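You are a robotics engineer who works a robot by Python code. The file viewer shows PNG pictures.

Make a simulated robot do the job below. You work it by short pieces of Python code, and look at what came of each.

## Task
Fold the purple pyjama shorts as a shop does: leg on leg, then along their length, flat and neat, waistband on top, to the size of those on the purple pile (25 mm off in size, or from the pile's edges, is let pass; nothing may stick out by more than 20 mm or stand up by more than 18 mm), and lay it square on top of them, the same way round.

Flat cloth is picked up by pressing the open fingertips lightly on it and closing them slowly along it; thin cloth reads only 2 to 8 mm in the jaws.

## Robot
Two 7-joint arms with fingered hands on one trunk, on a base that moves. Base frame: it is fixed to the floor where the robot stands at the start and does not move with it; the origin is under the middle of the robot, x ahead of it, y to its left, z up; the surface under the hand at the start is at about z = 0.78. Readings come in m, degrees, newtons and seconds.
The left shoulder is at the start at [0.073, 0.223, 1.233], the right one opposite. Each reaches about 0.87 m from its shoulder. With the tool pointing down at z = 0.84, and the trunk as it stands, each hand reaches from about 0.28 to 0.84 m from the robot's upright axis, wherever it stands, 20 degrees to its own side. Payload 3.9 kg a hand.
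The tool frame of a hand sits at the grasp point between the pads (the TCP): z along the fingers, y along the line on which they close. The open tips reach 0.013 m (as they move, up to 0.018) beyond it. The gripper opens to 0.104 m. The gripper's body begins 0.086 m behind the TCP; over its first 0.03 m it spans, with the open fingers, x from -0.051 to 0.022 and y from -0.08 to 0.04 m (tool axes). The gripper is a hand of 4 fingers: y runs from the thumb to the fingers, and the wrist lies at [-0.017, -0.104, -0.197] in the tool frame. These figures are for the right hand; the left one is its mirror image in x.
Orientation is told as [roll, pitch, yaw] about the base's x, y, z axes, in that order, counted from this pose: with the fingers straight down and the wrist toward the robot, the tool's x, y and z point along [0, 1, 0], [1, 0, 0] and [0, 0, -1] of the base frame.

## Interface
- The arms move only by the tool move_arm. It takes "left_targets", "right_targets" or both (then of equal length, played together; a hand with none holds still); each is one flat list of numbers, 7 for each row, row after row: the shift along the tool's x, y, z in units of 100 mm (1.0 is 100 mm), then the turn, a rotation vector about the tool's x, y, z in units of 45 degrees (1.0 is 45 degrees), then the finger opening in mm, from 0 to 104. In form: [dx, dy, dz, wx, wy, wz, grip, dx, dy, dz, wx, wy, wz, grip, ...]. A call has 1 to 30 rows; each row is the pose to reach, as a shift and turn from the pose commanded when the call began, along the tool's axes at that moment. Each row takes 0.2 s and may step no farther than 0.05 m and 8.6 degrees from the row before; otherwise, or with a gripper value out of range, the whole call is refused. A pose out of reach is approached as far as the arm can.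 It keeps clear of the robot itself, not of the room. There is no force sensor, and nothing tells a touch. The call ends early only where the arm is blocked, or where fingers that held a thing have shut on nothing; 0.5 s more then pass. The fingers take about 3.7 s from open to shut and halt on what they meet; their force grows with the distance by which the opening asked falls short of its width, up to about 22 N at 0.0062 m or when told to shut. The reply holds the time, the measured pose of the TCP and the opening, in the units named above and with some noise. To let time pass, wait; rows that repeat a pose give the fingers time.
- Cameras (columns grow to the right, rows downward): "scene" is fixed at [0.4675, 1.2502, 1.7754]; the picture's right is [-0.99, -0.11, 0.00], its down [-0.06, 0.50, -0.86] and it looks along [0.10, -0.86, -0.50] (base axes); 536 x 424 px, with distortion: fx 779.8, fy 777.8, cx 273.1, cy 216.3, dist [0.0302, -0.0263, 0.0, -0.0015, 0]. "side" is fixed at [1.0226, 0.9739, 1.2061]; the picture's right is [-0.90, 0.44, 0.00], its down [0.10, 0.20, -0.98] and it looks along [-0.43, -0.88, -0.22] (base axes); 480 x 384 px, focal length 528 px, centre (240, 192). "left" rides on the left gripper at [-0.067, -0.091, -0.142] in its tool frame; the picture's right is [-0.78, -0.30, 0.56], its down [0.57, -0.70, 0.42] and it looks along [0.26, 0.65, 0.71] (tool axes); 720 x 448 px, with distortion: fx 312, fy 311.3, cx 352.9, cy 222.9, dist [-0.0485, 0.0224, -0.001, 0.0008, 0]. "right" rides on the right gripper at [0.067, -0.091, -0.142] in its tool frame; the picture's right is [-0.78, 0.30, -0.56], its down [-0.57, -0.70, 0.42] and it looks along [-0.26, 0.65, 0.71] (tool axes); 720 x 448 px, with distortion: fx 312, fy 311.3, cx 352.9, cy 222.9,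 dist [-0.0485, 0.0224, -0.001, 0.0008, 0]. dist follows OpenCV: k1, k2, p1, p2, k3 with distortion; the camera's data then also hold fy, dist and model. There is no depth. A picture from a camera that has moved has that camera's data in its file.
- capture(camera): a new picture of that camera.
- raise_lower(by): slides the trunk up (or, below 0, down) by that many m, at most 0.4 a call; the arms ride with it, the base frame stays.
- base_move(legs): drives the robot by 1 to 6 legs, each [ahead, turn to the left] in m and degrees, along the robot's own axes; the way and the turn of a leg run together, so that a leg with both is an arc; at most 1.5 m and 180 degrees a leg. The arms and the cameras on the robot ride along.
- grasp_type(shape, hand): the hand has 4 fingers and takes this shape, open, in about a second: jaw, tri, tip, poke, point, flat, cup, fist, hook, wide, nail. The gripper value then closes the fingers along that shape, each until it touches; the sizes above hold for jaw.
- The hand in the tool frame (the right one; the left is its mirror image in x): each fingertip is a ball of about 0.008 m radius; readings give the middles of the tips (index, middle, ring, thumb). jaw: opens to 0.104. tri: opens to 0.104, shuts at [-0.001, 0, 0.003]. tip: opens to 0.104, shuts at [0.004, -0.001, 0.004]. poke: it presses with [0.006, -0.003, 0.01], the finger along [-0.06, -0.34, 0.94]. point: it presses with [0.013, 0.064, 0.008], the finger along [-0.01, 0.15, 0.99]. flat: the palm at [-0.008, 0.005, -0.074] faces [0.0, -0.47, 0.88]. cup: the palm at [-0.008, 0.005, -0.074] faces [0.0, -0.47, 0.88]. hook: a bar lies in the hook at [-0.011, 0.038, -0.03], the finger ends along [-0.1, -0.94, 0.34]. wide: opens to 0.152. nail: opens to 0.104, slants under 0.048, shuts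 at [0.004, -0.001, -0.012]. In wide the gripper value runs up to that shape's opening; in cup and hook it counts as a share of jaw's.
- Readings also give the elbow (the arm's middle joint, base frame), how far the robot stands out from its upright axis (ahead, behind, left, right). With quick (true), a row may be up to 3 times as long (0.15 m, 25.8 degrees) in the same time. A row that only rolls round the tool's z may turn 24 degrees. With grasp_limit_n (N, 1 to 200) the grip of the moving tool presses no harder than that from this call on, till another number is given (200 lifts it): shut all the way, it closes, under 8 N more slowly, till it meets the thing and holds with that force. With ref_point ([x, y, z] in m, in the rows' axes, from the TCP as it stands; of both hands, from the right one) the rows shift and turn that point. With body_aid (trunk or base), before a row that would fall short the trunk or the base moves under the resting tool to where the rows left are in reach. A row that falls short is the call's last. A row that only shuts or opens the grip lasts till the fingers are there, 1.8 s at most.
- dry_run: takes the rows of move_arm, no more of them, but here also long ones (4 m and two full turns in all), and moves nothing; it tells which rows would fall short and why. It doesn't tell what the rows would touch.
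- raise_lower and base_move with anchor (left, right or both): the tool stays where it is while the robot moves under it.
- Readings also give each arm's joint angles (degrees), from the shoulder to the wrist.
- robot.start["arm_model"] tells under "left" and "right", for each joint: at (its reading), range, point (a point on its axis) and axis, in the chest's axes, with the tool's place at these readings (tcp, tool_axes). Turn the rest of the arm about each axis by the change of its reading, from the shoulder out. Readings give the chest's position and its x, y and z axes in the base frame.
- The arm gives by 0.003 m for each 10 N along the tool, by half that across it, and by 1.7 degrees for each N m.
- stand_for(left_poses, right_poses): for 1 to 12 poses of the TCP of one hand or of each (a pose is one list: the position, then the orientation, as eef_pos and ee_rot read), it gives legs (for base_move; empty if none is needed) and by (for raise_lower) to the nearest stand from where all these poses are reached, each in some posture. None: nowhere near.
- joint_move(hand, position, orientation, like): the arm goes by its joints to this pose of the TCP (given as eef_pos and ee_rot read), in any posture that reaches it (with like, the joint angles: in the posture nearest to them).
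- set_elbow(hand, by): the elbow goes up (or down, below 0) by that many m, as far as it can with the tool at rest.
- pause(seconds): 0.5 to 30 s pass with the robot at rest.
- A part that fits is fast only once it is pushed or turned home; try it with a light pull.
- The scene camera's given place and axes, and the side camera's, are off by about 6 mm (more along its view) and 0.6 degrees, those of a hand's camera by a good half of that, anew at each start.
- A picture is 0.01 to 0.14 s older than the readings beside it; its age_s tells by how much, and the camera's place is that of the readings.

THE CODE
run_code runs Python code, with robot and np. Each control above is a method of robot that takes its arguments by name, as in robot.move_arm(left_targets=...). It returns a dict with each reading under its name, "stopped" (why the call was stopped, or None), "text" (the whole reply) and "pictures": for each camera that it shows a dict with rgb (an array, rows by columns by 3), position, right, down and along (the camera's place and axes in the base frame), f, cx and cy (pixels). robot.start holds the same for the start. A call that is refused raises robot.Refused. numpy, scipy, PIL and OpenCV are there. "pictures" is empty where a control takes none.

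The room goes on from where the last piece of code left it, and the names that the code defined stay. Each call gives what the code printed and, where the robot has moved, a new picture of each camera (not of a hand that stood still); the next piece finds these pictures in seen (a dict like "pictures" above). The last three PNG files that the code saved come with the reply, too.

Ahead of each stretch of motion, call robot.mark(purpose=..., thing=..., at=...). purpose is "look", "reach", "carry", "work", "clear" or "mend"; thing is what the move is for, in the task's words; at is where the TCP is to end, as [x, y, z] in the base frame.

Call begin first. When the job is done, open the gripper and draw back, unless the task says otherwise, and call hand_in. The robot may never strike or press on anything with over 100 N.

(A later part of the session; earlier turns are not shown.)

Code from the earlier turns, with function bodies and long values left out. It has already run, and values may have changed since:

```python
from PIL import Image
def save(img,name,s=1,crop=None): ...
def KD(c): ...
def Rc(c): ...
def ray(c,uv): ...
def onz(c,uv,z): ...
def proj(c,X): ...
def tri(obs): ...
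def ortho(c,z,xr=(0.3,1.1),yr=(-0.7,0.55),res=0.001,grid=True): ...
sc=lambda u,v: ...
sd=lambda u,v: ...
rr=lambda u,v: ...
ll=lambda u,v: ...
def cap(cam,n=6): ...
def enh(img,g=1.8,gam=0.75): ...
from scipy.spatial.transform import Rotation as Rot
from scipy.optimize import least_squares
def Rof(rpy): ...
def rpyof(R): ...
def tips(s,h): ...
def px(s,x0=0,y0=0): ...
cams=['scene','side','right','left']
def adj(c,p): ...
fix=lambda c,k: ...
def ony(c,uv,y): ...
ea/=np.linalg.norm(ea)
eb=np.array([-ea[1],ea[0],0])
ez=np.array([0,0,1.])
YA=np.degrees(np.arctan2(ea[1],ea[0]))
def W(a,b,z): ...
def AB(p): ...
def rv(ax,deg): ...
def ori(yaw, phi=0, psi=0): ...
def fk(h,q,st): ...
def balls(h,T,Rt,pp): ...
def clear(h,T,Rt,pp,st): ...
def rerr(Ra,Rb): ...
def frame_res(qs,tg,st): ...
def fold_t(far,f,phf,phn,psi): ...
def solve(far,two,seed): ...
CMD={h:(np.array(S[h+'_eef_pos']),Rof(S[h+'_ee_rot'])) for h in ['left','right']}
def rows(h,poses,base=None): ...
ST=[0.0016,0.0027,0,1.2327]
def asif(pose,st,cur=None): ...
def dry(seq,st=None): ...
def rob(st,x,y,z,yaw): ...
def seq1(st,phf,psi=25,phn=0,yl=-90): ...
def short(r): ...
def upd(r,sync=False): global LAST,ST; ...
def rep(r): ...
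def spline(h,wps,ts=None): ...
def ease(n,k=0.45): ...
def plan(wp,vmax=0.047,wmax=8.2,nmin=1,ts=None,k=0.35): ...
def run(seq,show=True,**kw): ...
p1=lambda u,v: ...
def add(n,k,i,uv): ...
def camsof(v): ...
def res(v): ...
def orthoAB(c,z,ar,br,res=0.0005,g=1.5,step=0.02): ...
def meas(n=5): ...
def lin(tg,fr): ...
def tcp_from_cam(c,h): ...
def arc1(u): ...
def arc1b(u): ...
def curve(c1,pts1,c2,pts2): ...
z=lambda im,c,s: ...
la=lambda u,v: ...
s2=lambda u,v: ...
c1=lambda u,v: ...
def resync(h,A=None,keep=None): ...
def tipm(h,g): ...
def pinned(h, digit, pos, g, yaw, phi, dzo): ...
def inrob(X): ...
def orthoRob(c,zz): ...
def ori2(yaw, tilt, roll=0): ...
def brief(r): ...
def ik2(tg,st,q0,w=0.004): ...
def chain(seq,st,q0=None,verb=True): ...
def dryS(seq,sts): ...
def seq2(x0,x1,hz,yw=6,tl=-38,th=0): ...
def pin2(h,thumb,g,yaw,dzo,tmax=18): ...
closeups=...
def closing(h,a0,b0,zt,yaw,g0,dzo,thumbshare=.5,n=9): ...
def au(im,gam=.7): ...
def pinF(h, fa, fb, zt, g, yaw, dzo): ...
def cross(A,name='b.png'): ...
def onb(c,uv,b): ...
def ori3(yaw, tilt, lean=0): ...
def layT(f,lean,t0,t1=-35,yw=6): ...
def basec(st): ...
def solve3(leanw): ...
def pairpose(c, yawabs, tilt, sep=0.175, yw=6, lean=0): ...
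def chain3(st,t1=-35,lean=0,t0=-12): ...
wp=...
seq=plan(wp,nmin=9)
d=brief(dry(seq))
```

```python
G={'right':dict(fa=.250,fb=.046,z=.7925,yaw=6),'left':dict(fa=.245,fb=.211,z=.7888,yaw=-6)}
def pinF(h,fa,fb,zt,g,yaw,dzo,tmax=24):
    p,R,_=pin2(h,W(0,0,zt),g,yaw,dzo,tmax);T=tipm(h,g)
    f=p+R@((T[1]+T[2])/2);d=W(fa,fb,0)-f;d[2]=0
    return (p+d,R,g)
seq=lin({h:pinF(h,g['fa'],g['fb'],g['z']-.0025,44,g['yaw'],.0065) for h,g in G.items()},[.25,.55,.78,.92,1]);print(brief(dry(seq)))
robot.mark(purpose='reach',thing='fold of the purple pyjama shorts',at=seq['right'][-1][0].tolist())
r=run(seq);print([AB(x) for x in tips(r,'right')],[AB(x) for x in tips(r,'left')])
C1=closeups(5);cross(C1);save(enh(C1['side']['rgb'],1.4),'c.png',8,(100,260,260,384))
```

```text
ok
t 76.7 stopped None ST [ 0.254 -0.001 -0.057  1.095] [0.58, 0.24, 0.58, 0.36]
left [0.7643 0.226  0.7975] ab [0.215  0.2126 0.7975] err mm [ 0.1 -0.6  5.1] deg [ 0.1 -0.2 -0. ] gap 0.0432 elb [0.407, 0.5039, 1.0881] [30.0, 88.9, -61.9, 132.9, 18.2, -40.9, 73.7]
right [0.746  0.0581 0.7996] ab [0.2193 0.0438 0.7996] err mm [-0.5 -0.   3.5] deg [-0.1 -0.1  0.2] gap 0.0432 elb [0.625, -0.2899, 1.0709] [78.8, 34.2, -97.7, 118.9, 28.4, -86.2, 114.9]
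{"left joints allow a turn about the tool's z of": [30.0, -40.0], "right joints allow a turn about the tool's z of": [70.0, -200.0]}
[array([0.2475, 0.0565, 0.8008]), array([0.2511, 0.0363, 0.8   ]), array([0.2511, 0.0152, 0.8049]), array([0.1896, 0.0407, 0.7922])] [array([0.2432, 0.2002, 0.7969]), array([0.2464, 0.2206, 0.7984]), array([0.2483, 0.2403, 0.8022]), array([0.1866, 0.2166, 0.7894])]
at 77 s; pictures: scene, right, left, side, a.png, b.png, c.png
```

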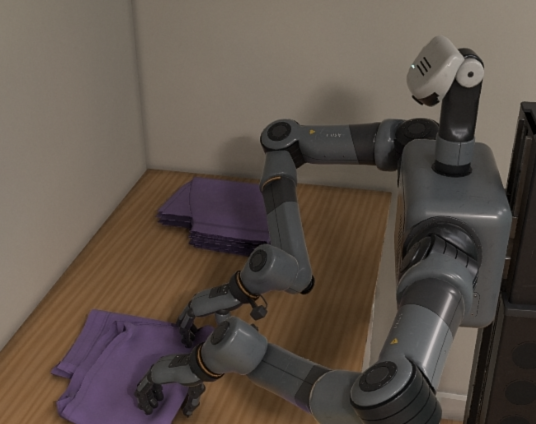

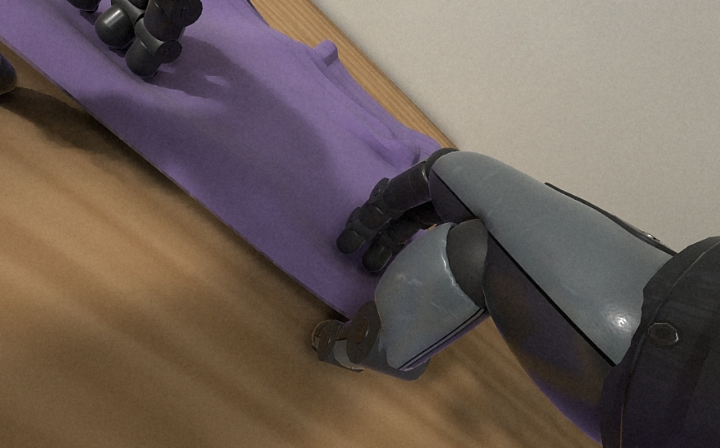

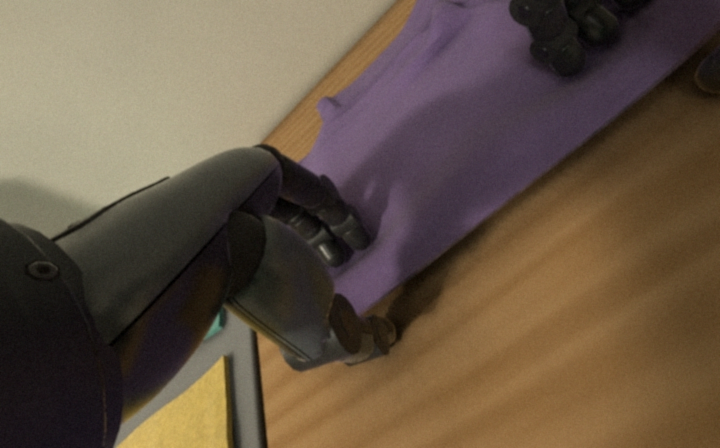

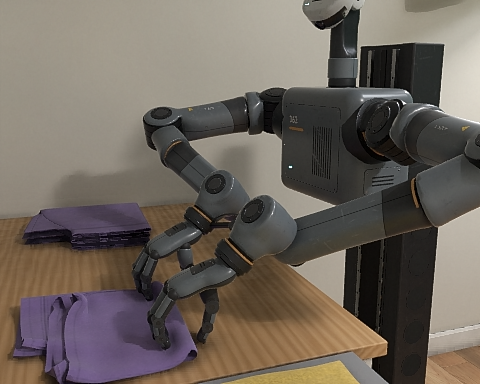

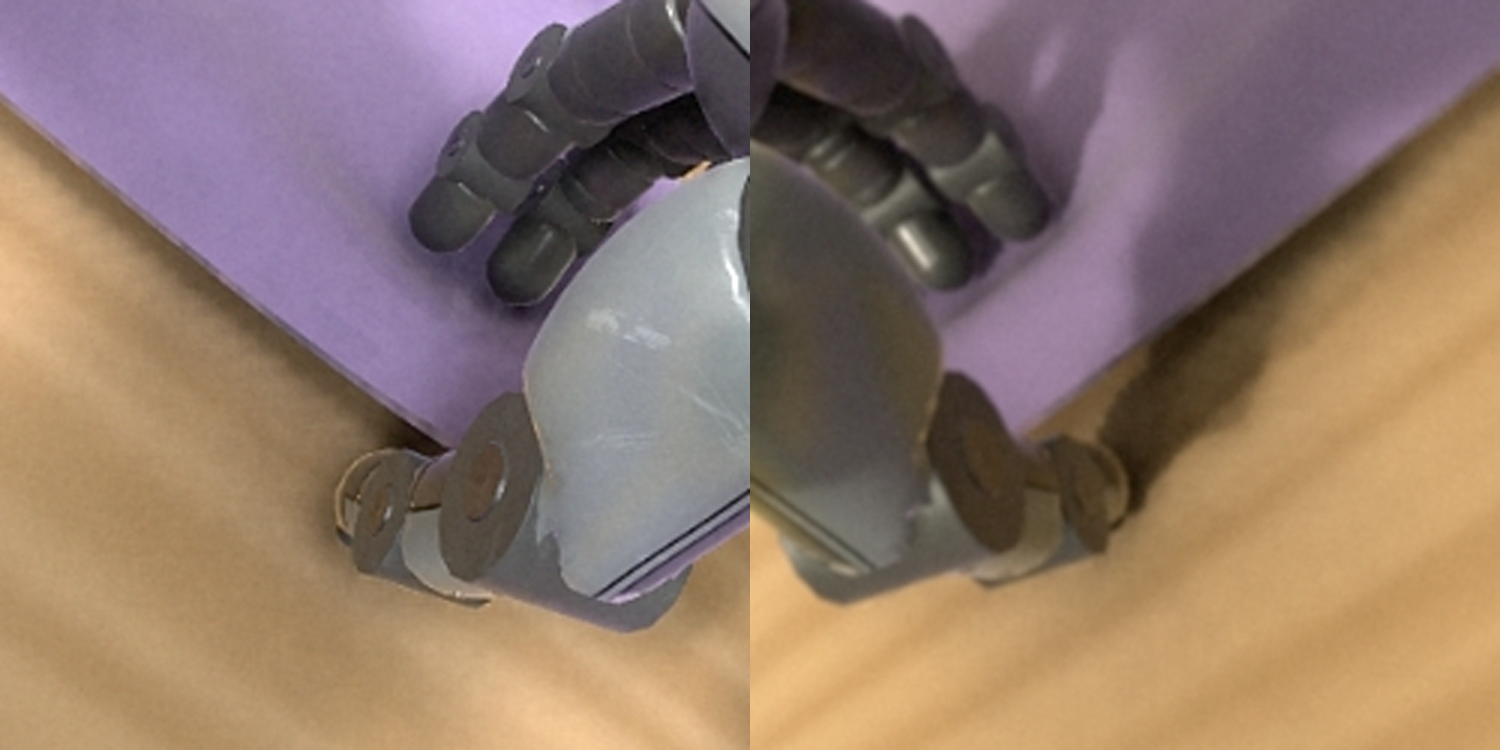

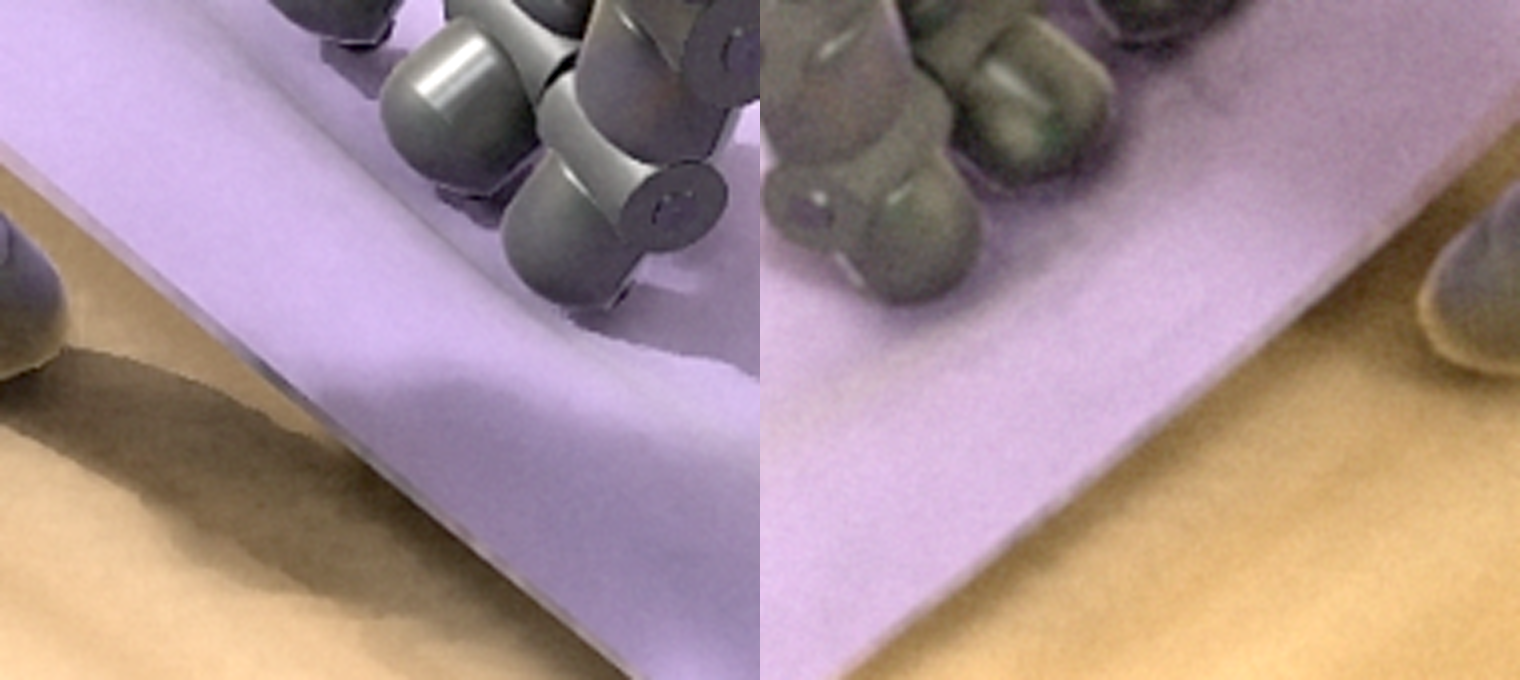

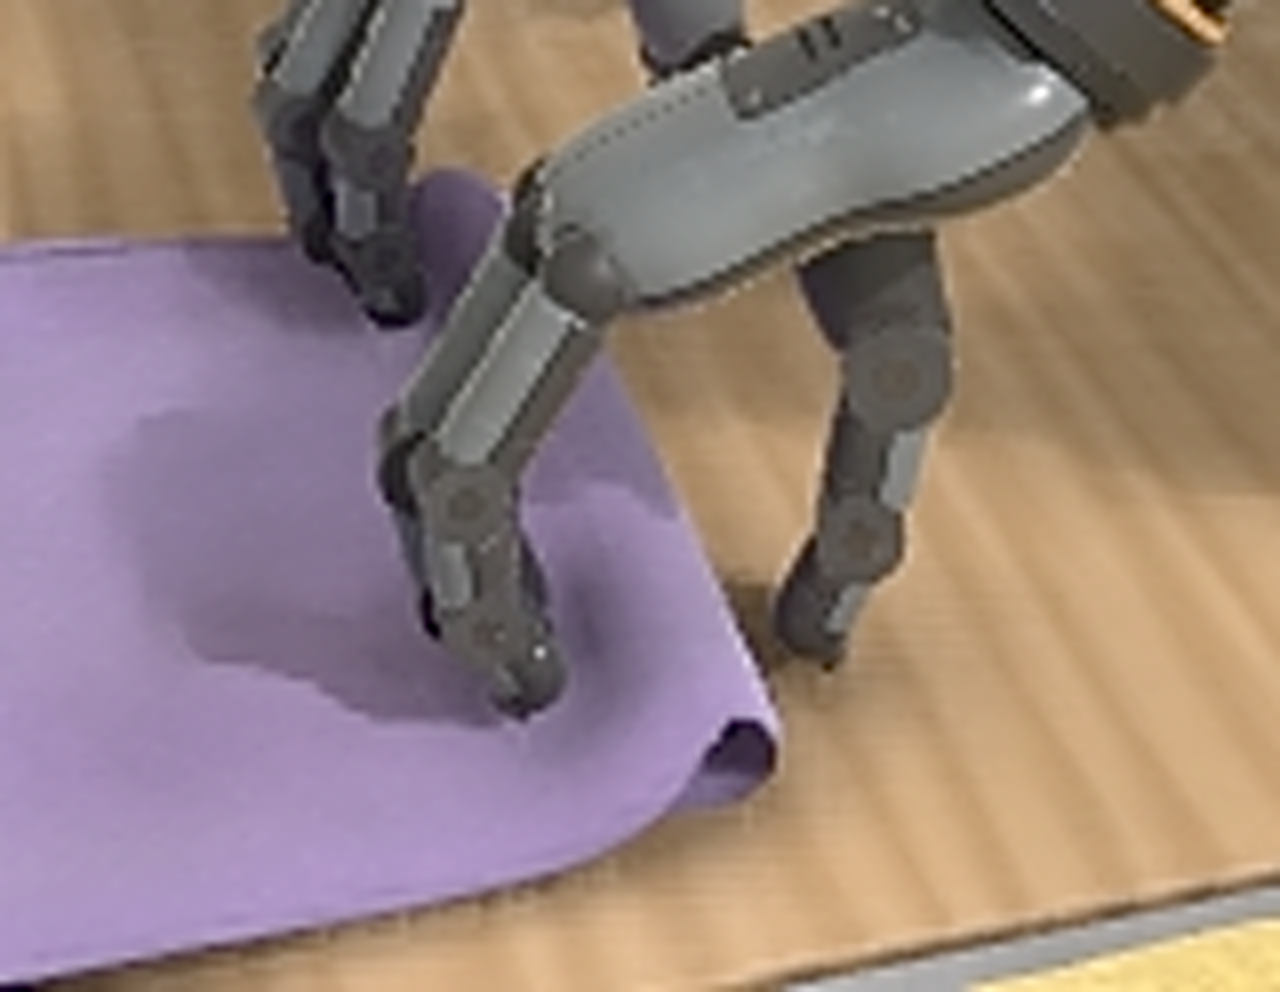

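```python
seq={h:[pinF(h,g['fa'],g['fb'],g['z']-.0018,gg,g['yaw'],.0075) for gg in(40,36,32,28,24,20,20)] for h,g in G.items()}
print(brief(dry(seq)))
robot.mark(purpose='reach',thing='fold of the purple pyjama shorts',at=seq['right'][-1][0].tolist())
r=run(seq);print([AB(x) for x in tips(r,'right')],[AB(x) for x in tips(r,'left')])
C2=closeups(5);cross(C2);save(enh(C2['side']['rgb'],1.4),'c.png',8,(100,260,260,384))
```

```text
ok
t 78.6 stopped None ST [ 0.255 -0.    -0.052  1.095] [0.57, 0.24, 0.58, 0.35]
left [0.775  0.2224 0.7966] ab [0.2261 0.2105 0.7966] err mm [-0.7 -1.3  3.1] deg [ 0.  -0.4 -0.1] gap 0.0166 elb [0.3991, 0.5049, 1.0699] [23.4, 86.5, -58.6, 130.3, 2.8, -38.2, 81.8]
right [0.7576 0.0587 0.7996] ab [0.2307 0.0459 0.7996] err mm [-0.8  0.9  2.4] deg [-0.  -0.3 -0. ] gap 0.0184 elb [0.6259, -0.2809, 1.066] [78.8, 32.2, -100.8, 117.2, 21.1, -89.0, 117.7]
{"left joints allow a turn about the tool's z of": [40.0, -40.0], "right joints allow a turn about the tool's z of": [60.0, -190.0]}
[array([0.2447, 0.055 , 0.8006]), array([0.2481, 0.0362, 0.8011]), array([0.2452, 0.0174, 0.8021]), array([0.2196, 0.0457, 0.7956])] [array([0.2385, 0.2008, 0.797 ]), array([0.2433, 0.2201, 0.7979]), array([0.2408, 0.2383, 0.7995]), array([0.2145, 0.2106, 0.7919])]
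at 79 s; pictures: scene, right, left, side, a.png, b.png, c.png
```

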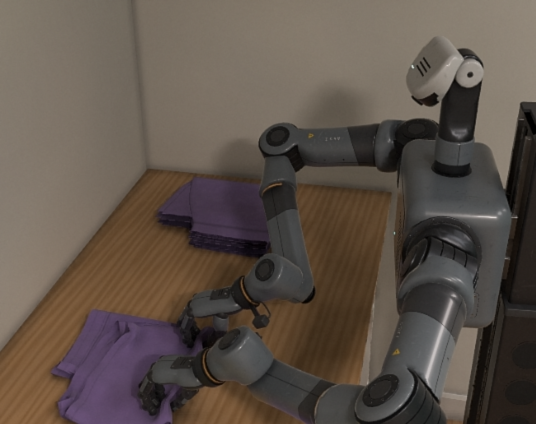

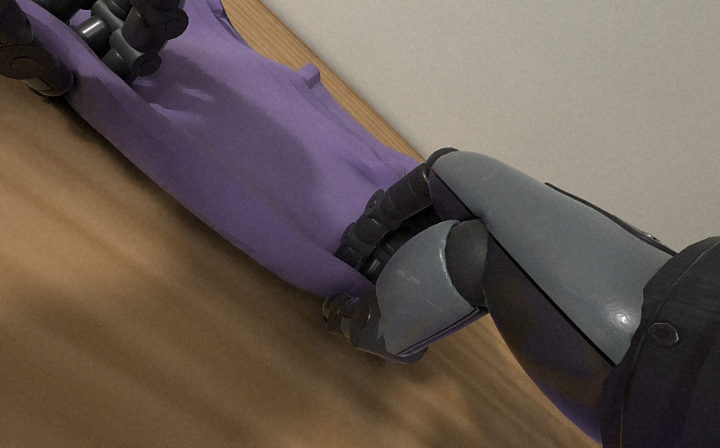

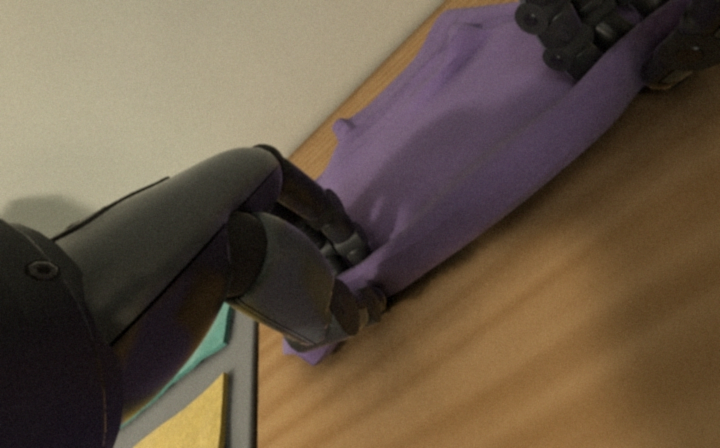

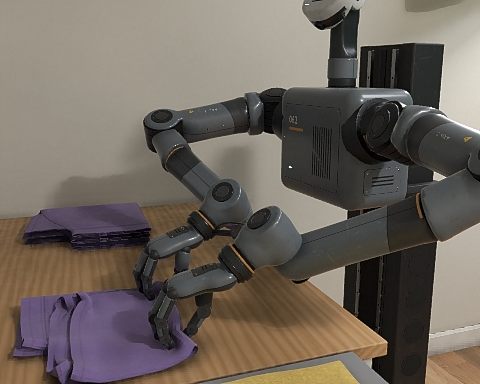

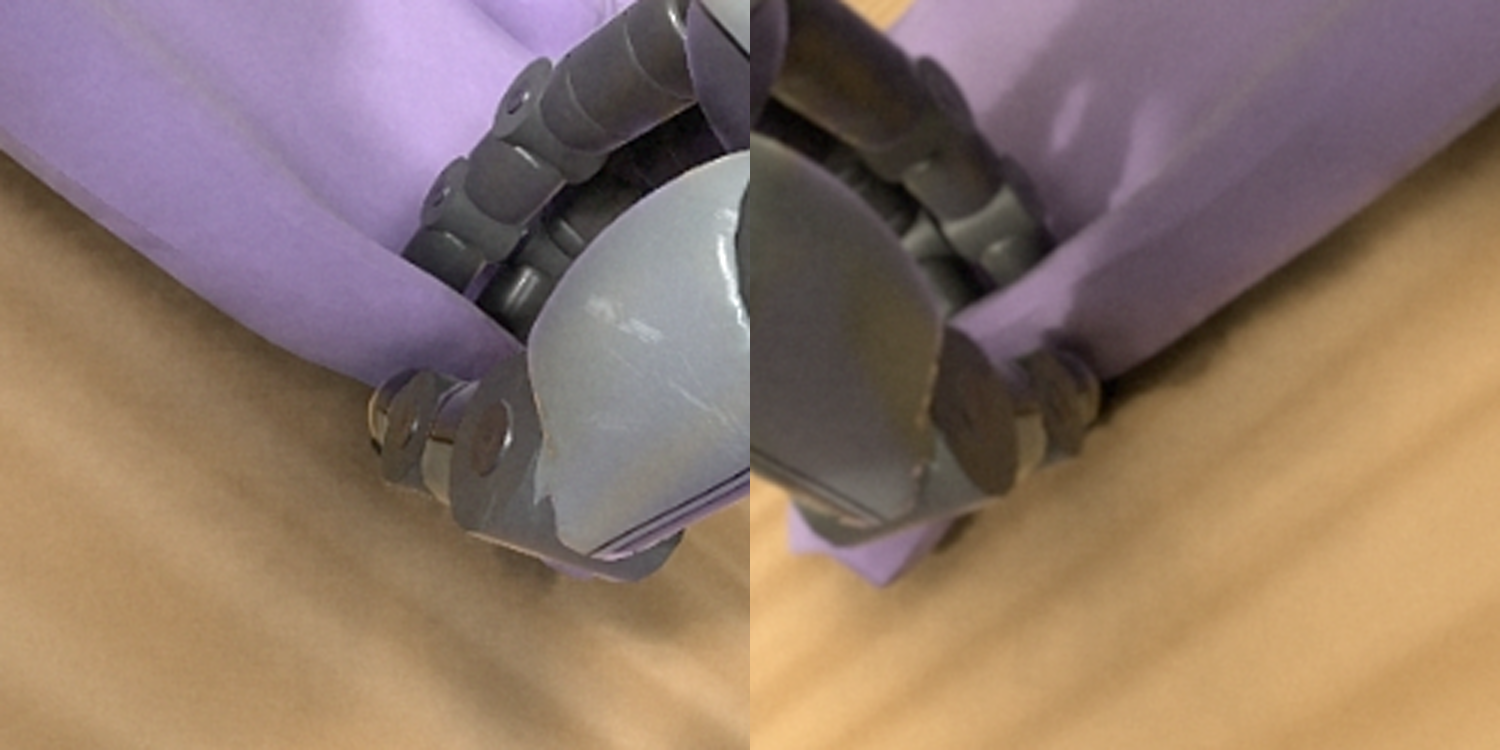

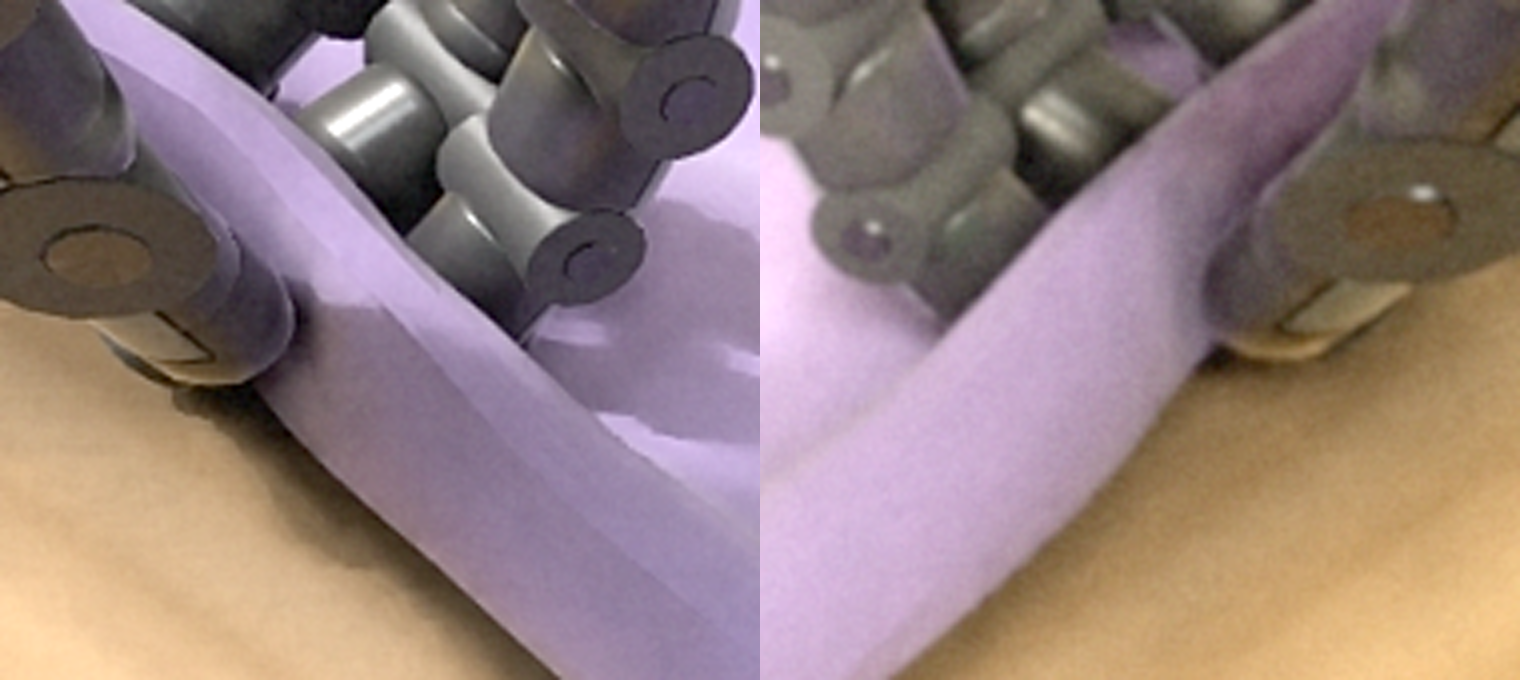

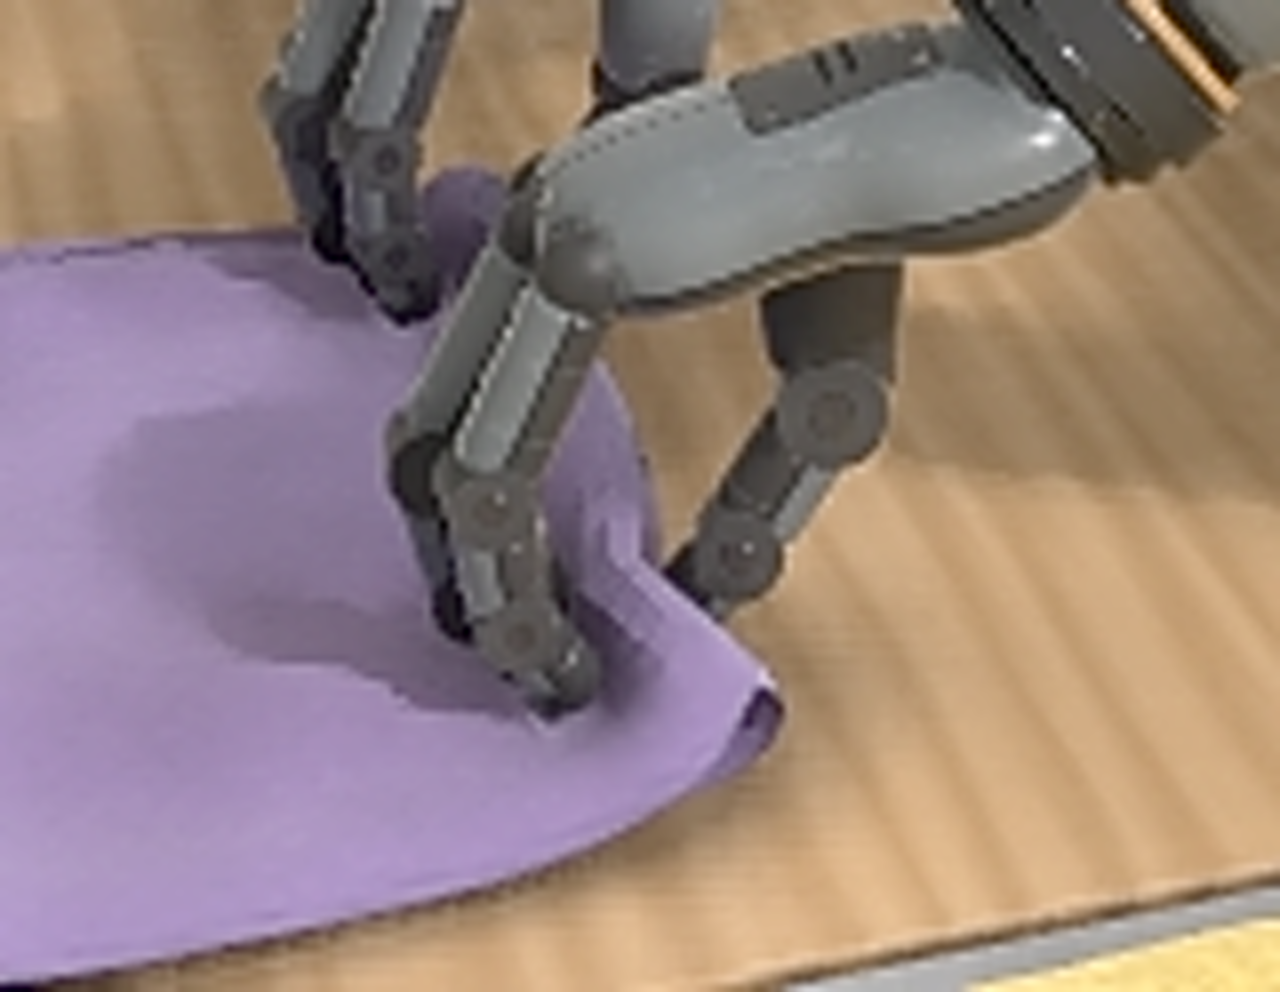

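```python
seq={}
for h,g in G.items():
    p0,Rb=CMD[h];R1=ori2(g['yaw'],22);w=rerr(R1,Rb)
    seq[h]=[(p0+(ea*.005-ez*.0005)*f,Rot.from_rotvec(w*f).as_matrix()@Rb,gg) for f,gg in zip((.4,.75,1,1,1),(13,6,0,0,0))]
print(brief(dry(seq)))
robot.mark(purpose='reach',thing='fold of the purple pyjama shorts',at=seq['right'][-1][0].tolist())
r=run(seq);print([AB(x) for x in tips(r,'right')],[AB(x) for x in tips(r,'left')])
C3={k:cap(k,3) for k in cams}
if min(r['left_finger_gap'],r['right_finger_gap'])>0.006:
    wp={h:[(CMD[h][0]+ez*.035+ea*.006,ori2(g['yaw'],18),0),(CMD[h][0]+ez*.115+ea*.045,ori2(g['yaw'],10),0)] for h,g in G.items()}
    seq=plan(wp,nmin=9);print(brief(dry(seq)))
    robot.mark(purpose='carry',thing='folded purple pyjama shorts',at=seq['right'][-1][0].tolist())
    r=run(seq)
C4=closeups(4);cross(C4);save(enh(C4['side']['rgb'],1.4),'c.png',5,(0,200,280,384))
```

```text
ok
t 80.3 stopped None ST [ 0.255 -0.    -0.063  1.095] [0.57, 0.24, 0.57, 0.34]
left [0.7792 0.2213 0.7963] ab [0.2304 0.2099 0.7963] err mm [-1.4 -1.8  3.3] deg [-0.1 -0.2 -0.3] gap 0.0122 elb [0.3871, 0.5049, 1.054] [16.5, 84.4, -55.1, 127.5, -13.7, -35.7, 91.3]
right [0.7619 0.0583 0.7994] ab [0.2351 0.0461 0.7994] err mm [-1.4  1.2  2.7] deg [0.4 0.1 0.4] gap 0.0119 elb [0.627, -0.275, 1.0608] [78.6, 30.6, -104.4, 116.1, 13.7, -91.8, 120.6]
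{"left joints allow a turn about the tool's z of": [330.0, -40.0], "right joints allow a turn about the tool's z of": [60.0, -190.0]}
[array([0.2481, 0.0547, 0.8011]), array([0.2491, 0.0365, 0.802 ]), array([0.2482, 0.0174, 0.8027]), array([0.2282, 0.0467, 0.7968])] [array([0.2416, 0.2003, 0.7975]), array([0.245 , 0.2189, 0.7979]), array([0.2428, 0.2381, 0.7995]), array([0.2238, 0.209 , 0.7922])]
ok
t 82.6 stopped None ST [ 0.257  0.    -0.069  1.094] [0.62, 0.24, 0.57, 0.37]
left [0.8261 0.217  0.9073] ab [0.2775 0.2119 0.9073] err mm [ 0.9 -0.1 -0.7] deg [-0.2 -0.   0. ] gap 0.0061 elb [0.435, 0.4959, 1.117] [47.0, 89.3, -56.6, 131.3, 44.0, -47.3, 60.9]
right [0.8088 0.0514 0.9115] ab [0.2825 0.0455 0.9115] err mm [ 0.9  0.3 -0.2] deg [ 0.1 -0.1  0.1] gap 0.0101 elb [0.624, -0.3039, 1.1258] [87.1, 40.5, -86.5, 117.4, 40.7, -85.5, 103.3]
{"left joints allow a turn about the tool's z of": [220.0, -40.0], "right joints allow a turn about the tool's z of": [60.0, -250.0]}
at 83 s; pictures: scene, right, left, side, a.png, b.png, c.png
```

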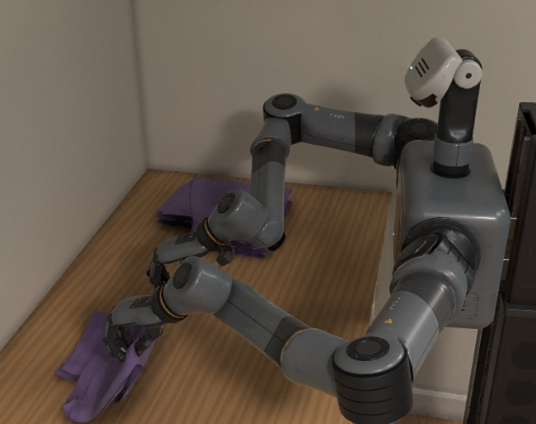

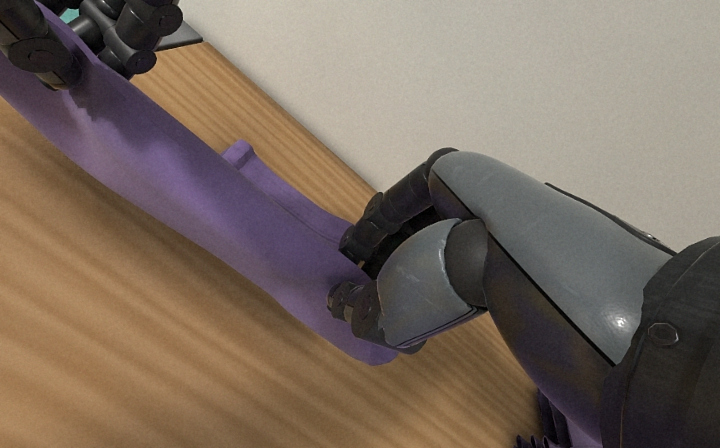

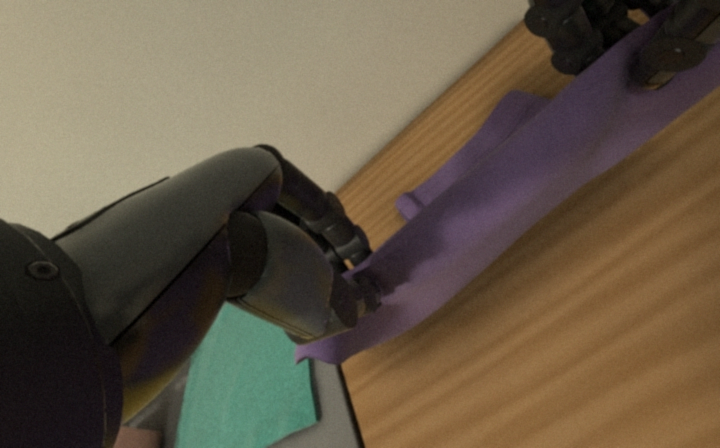

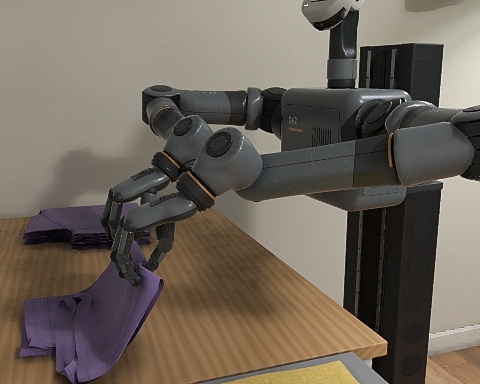

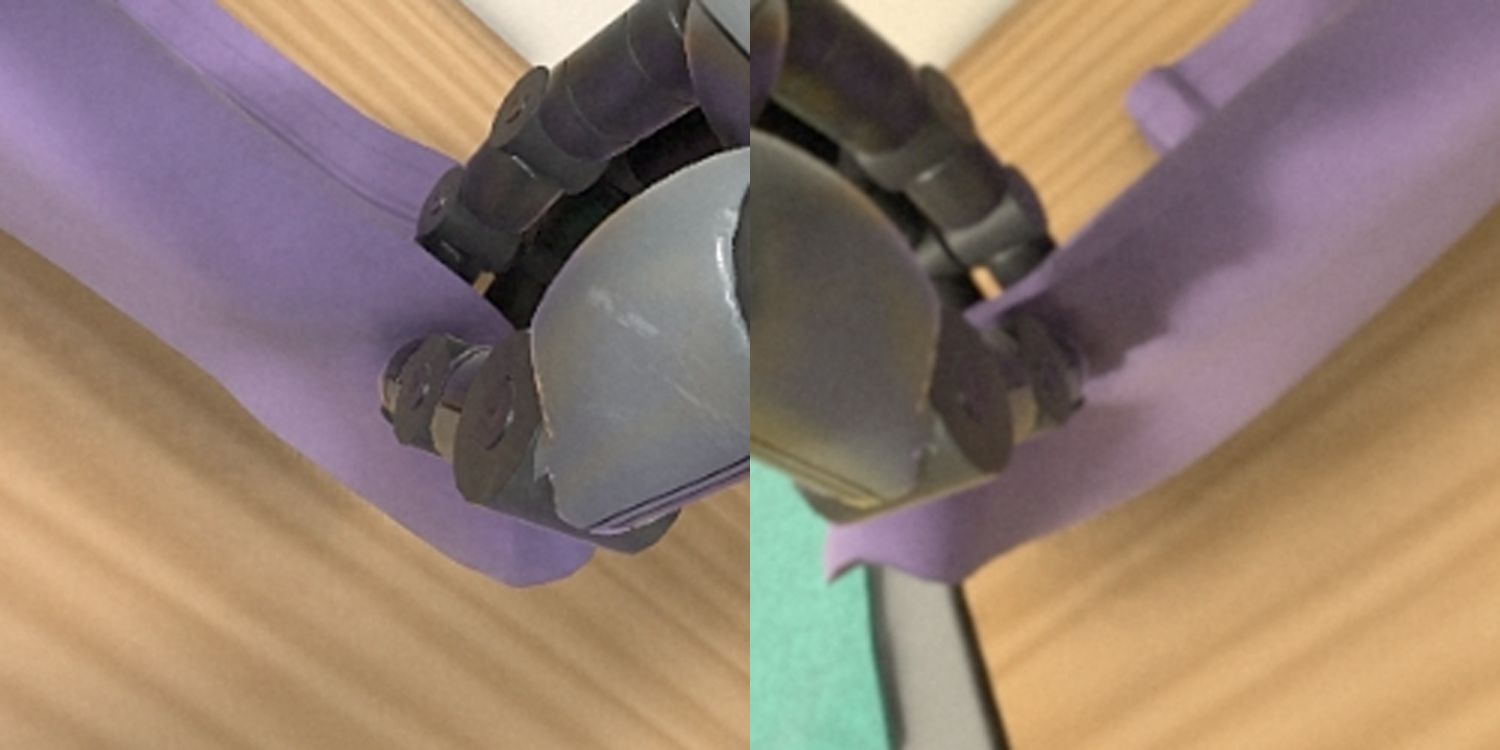

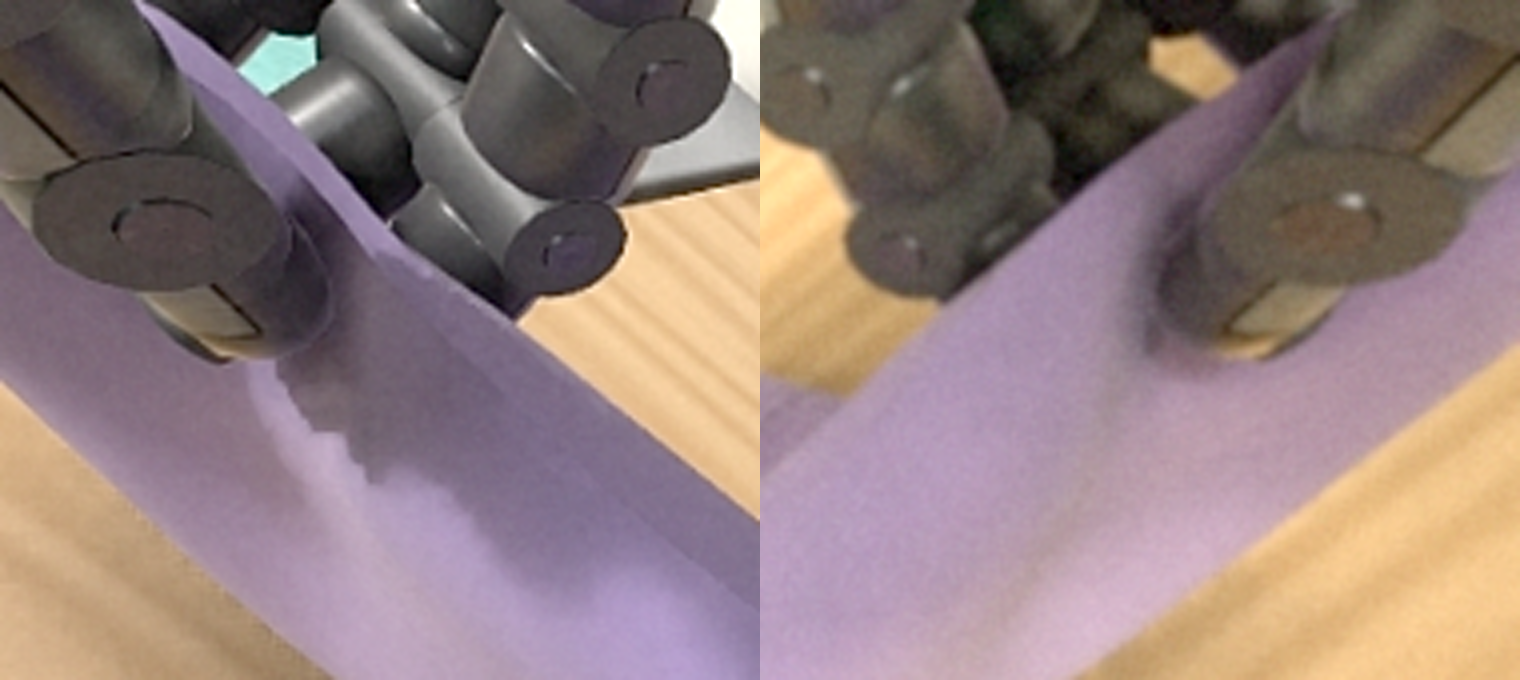

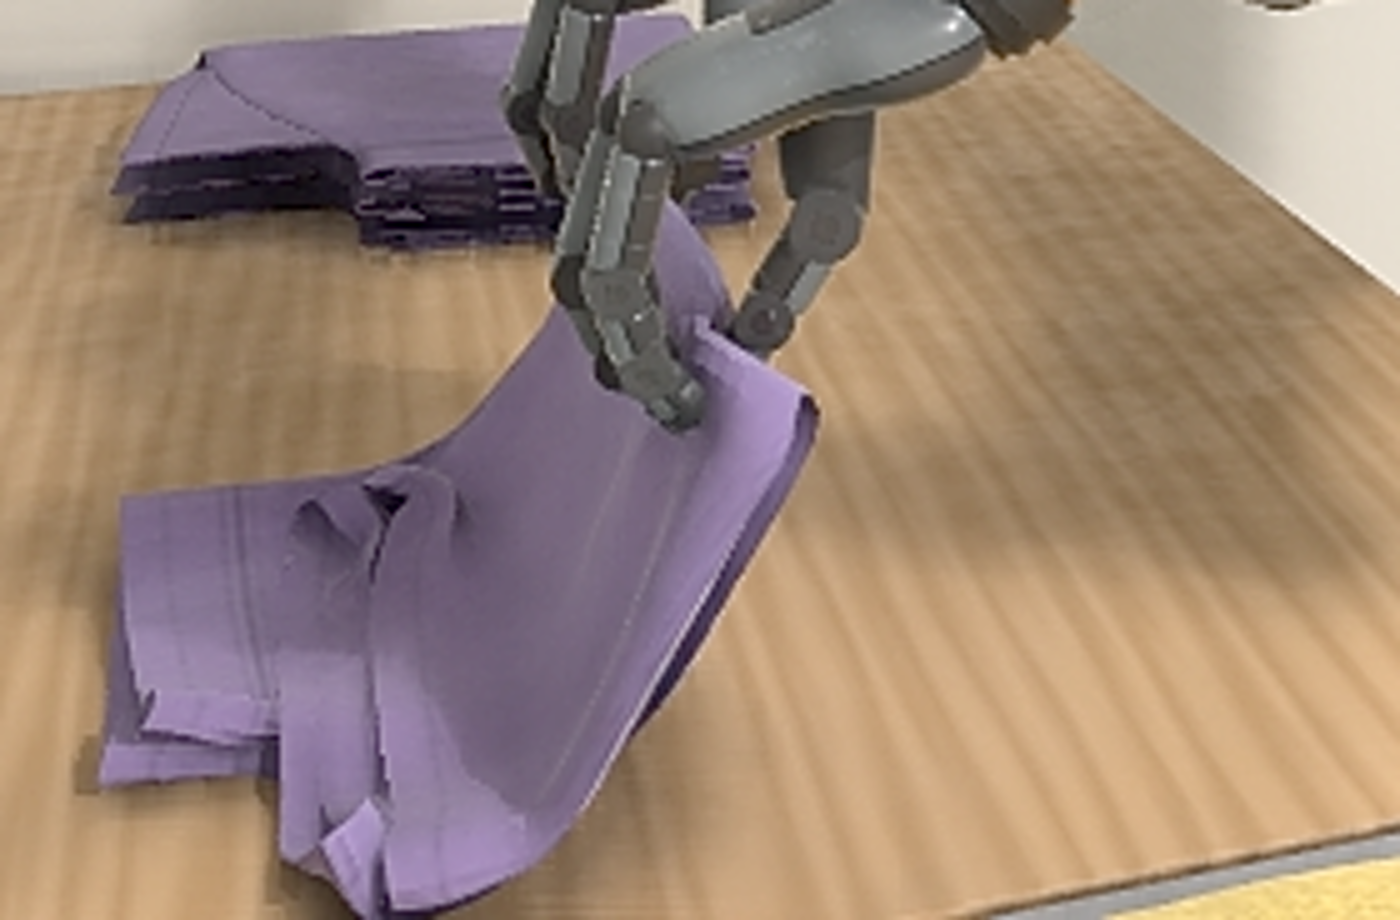

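```python
print(LAST['left_fingertips'],LAST['right_fingertips'])
sep=np.linalg.norm((CMD['left'][0]-CMD['right'][0])[:2]);print(sep)
DZ={'right':.002,'left':-.002}
def pp_(c,yawabs,tilt,lean=0):
    t=pairpose(c,yawabs,tilt,sep+.001,6,lean);return {h:(t[h][0]+ez*DZ[h],t[h][1],0) for h in t}
def wps(L): return {h:[t[h] for t in L] for h in CMD}
wp=wps([pp_(W(.305,.13,1.0),YA,4),pp_(W(.30,.145,1.065),YA-4,-2),pp_([.79,.19,1.105],-22,-6)])
seq=plan(wp,nmin=12);d=brief(dry(seq));print(d,len(seq['left']))
if d=='ok':
    robot.mark(purpose='carry',thing='folded purple pyjama shorts',at=seq['right'][-1][0].tolist())
    r=run(seq);print(r['left_fingertips'],r['right_fingertips'])
    C5={k:cap(k,4) for k in cams};save(enh(C5['side']['rgb'],1.5),'a.png',4,(40,100,320,384));save(enh(C5['scene']['rgb'],1.8),'b.png',4,(40,200,320,424))
```

```text
[[-0.0081, 0.0117, 0.0041], [0.0111, 0.0109, 0.0043], [0.0299, 0.0064, 0.001], [-0.0013, -0.0083, 0.0021]] [[0.0072, 0.0136, 0.0034], [-0.0107, 0.013, 0.0028], [-0.0295, 0.0084, 0.0005], [0.0004, -0.0066, 0.0009]]
0.16684891579169378
ok 12
t 86.3 stopped None ST [ 0.257 -0.    -0.074  1.095] [0.63, 0.24, 0.54, 0.3]
left [0.8215 0.2679 1.1027] ab [0.2661 0.2618 1.1027] err mm [ 0.1  0.1 -0.3] deg [ 0.1 -0.1  0. ] gap 0.0054 elb [0.4651, 0.475, 1.179] [75.1, 87.6, -45.3, 108.0, 101.8, -79.3, 14.9]
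right [0.7585 0.1119 1.107 ] ab [0.2245 0.0988 1.107 ] err mm [-0.1 -0.3  0. ] deg [-0.2 -0.   0.2] gap 0.0079 elb [0.605, -0.223, 1.251] [112.8, 31.9, -70.2, 98.2, 86.3, -101.6, 104.2]
{"left joints allow a turn about the tool's z of": [80.0, -20.0], "right joints allow a turn about the tool's z of": [50.0, -170.0]}
[[-0.0081, 0.0117, 0.0041], [0.0111, 0.0109, 0.0043], [0.0303, 0.0062, 0.0009], [-0.002, -0.0083, 0.0024]] [[0.0076, 0.0129, 0.0035], [-0.0117, 0.0114, 0.0044], [-0.0297, 0.0082, 0.001], [0.0017, -0.007, 0.0017]]
at 87 s; pictures: scene, right, left, side, a.png, b.png
```

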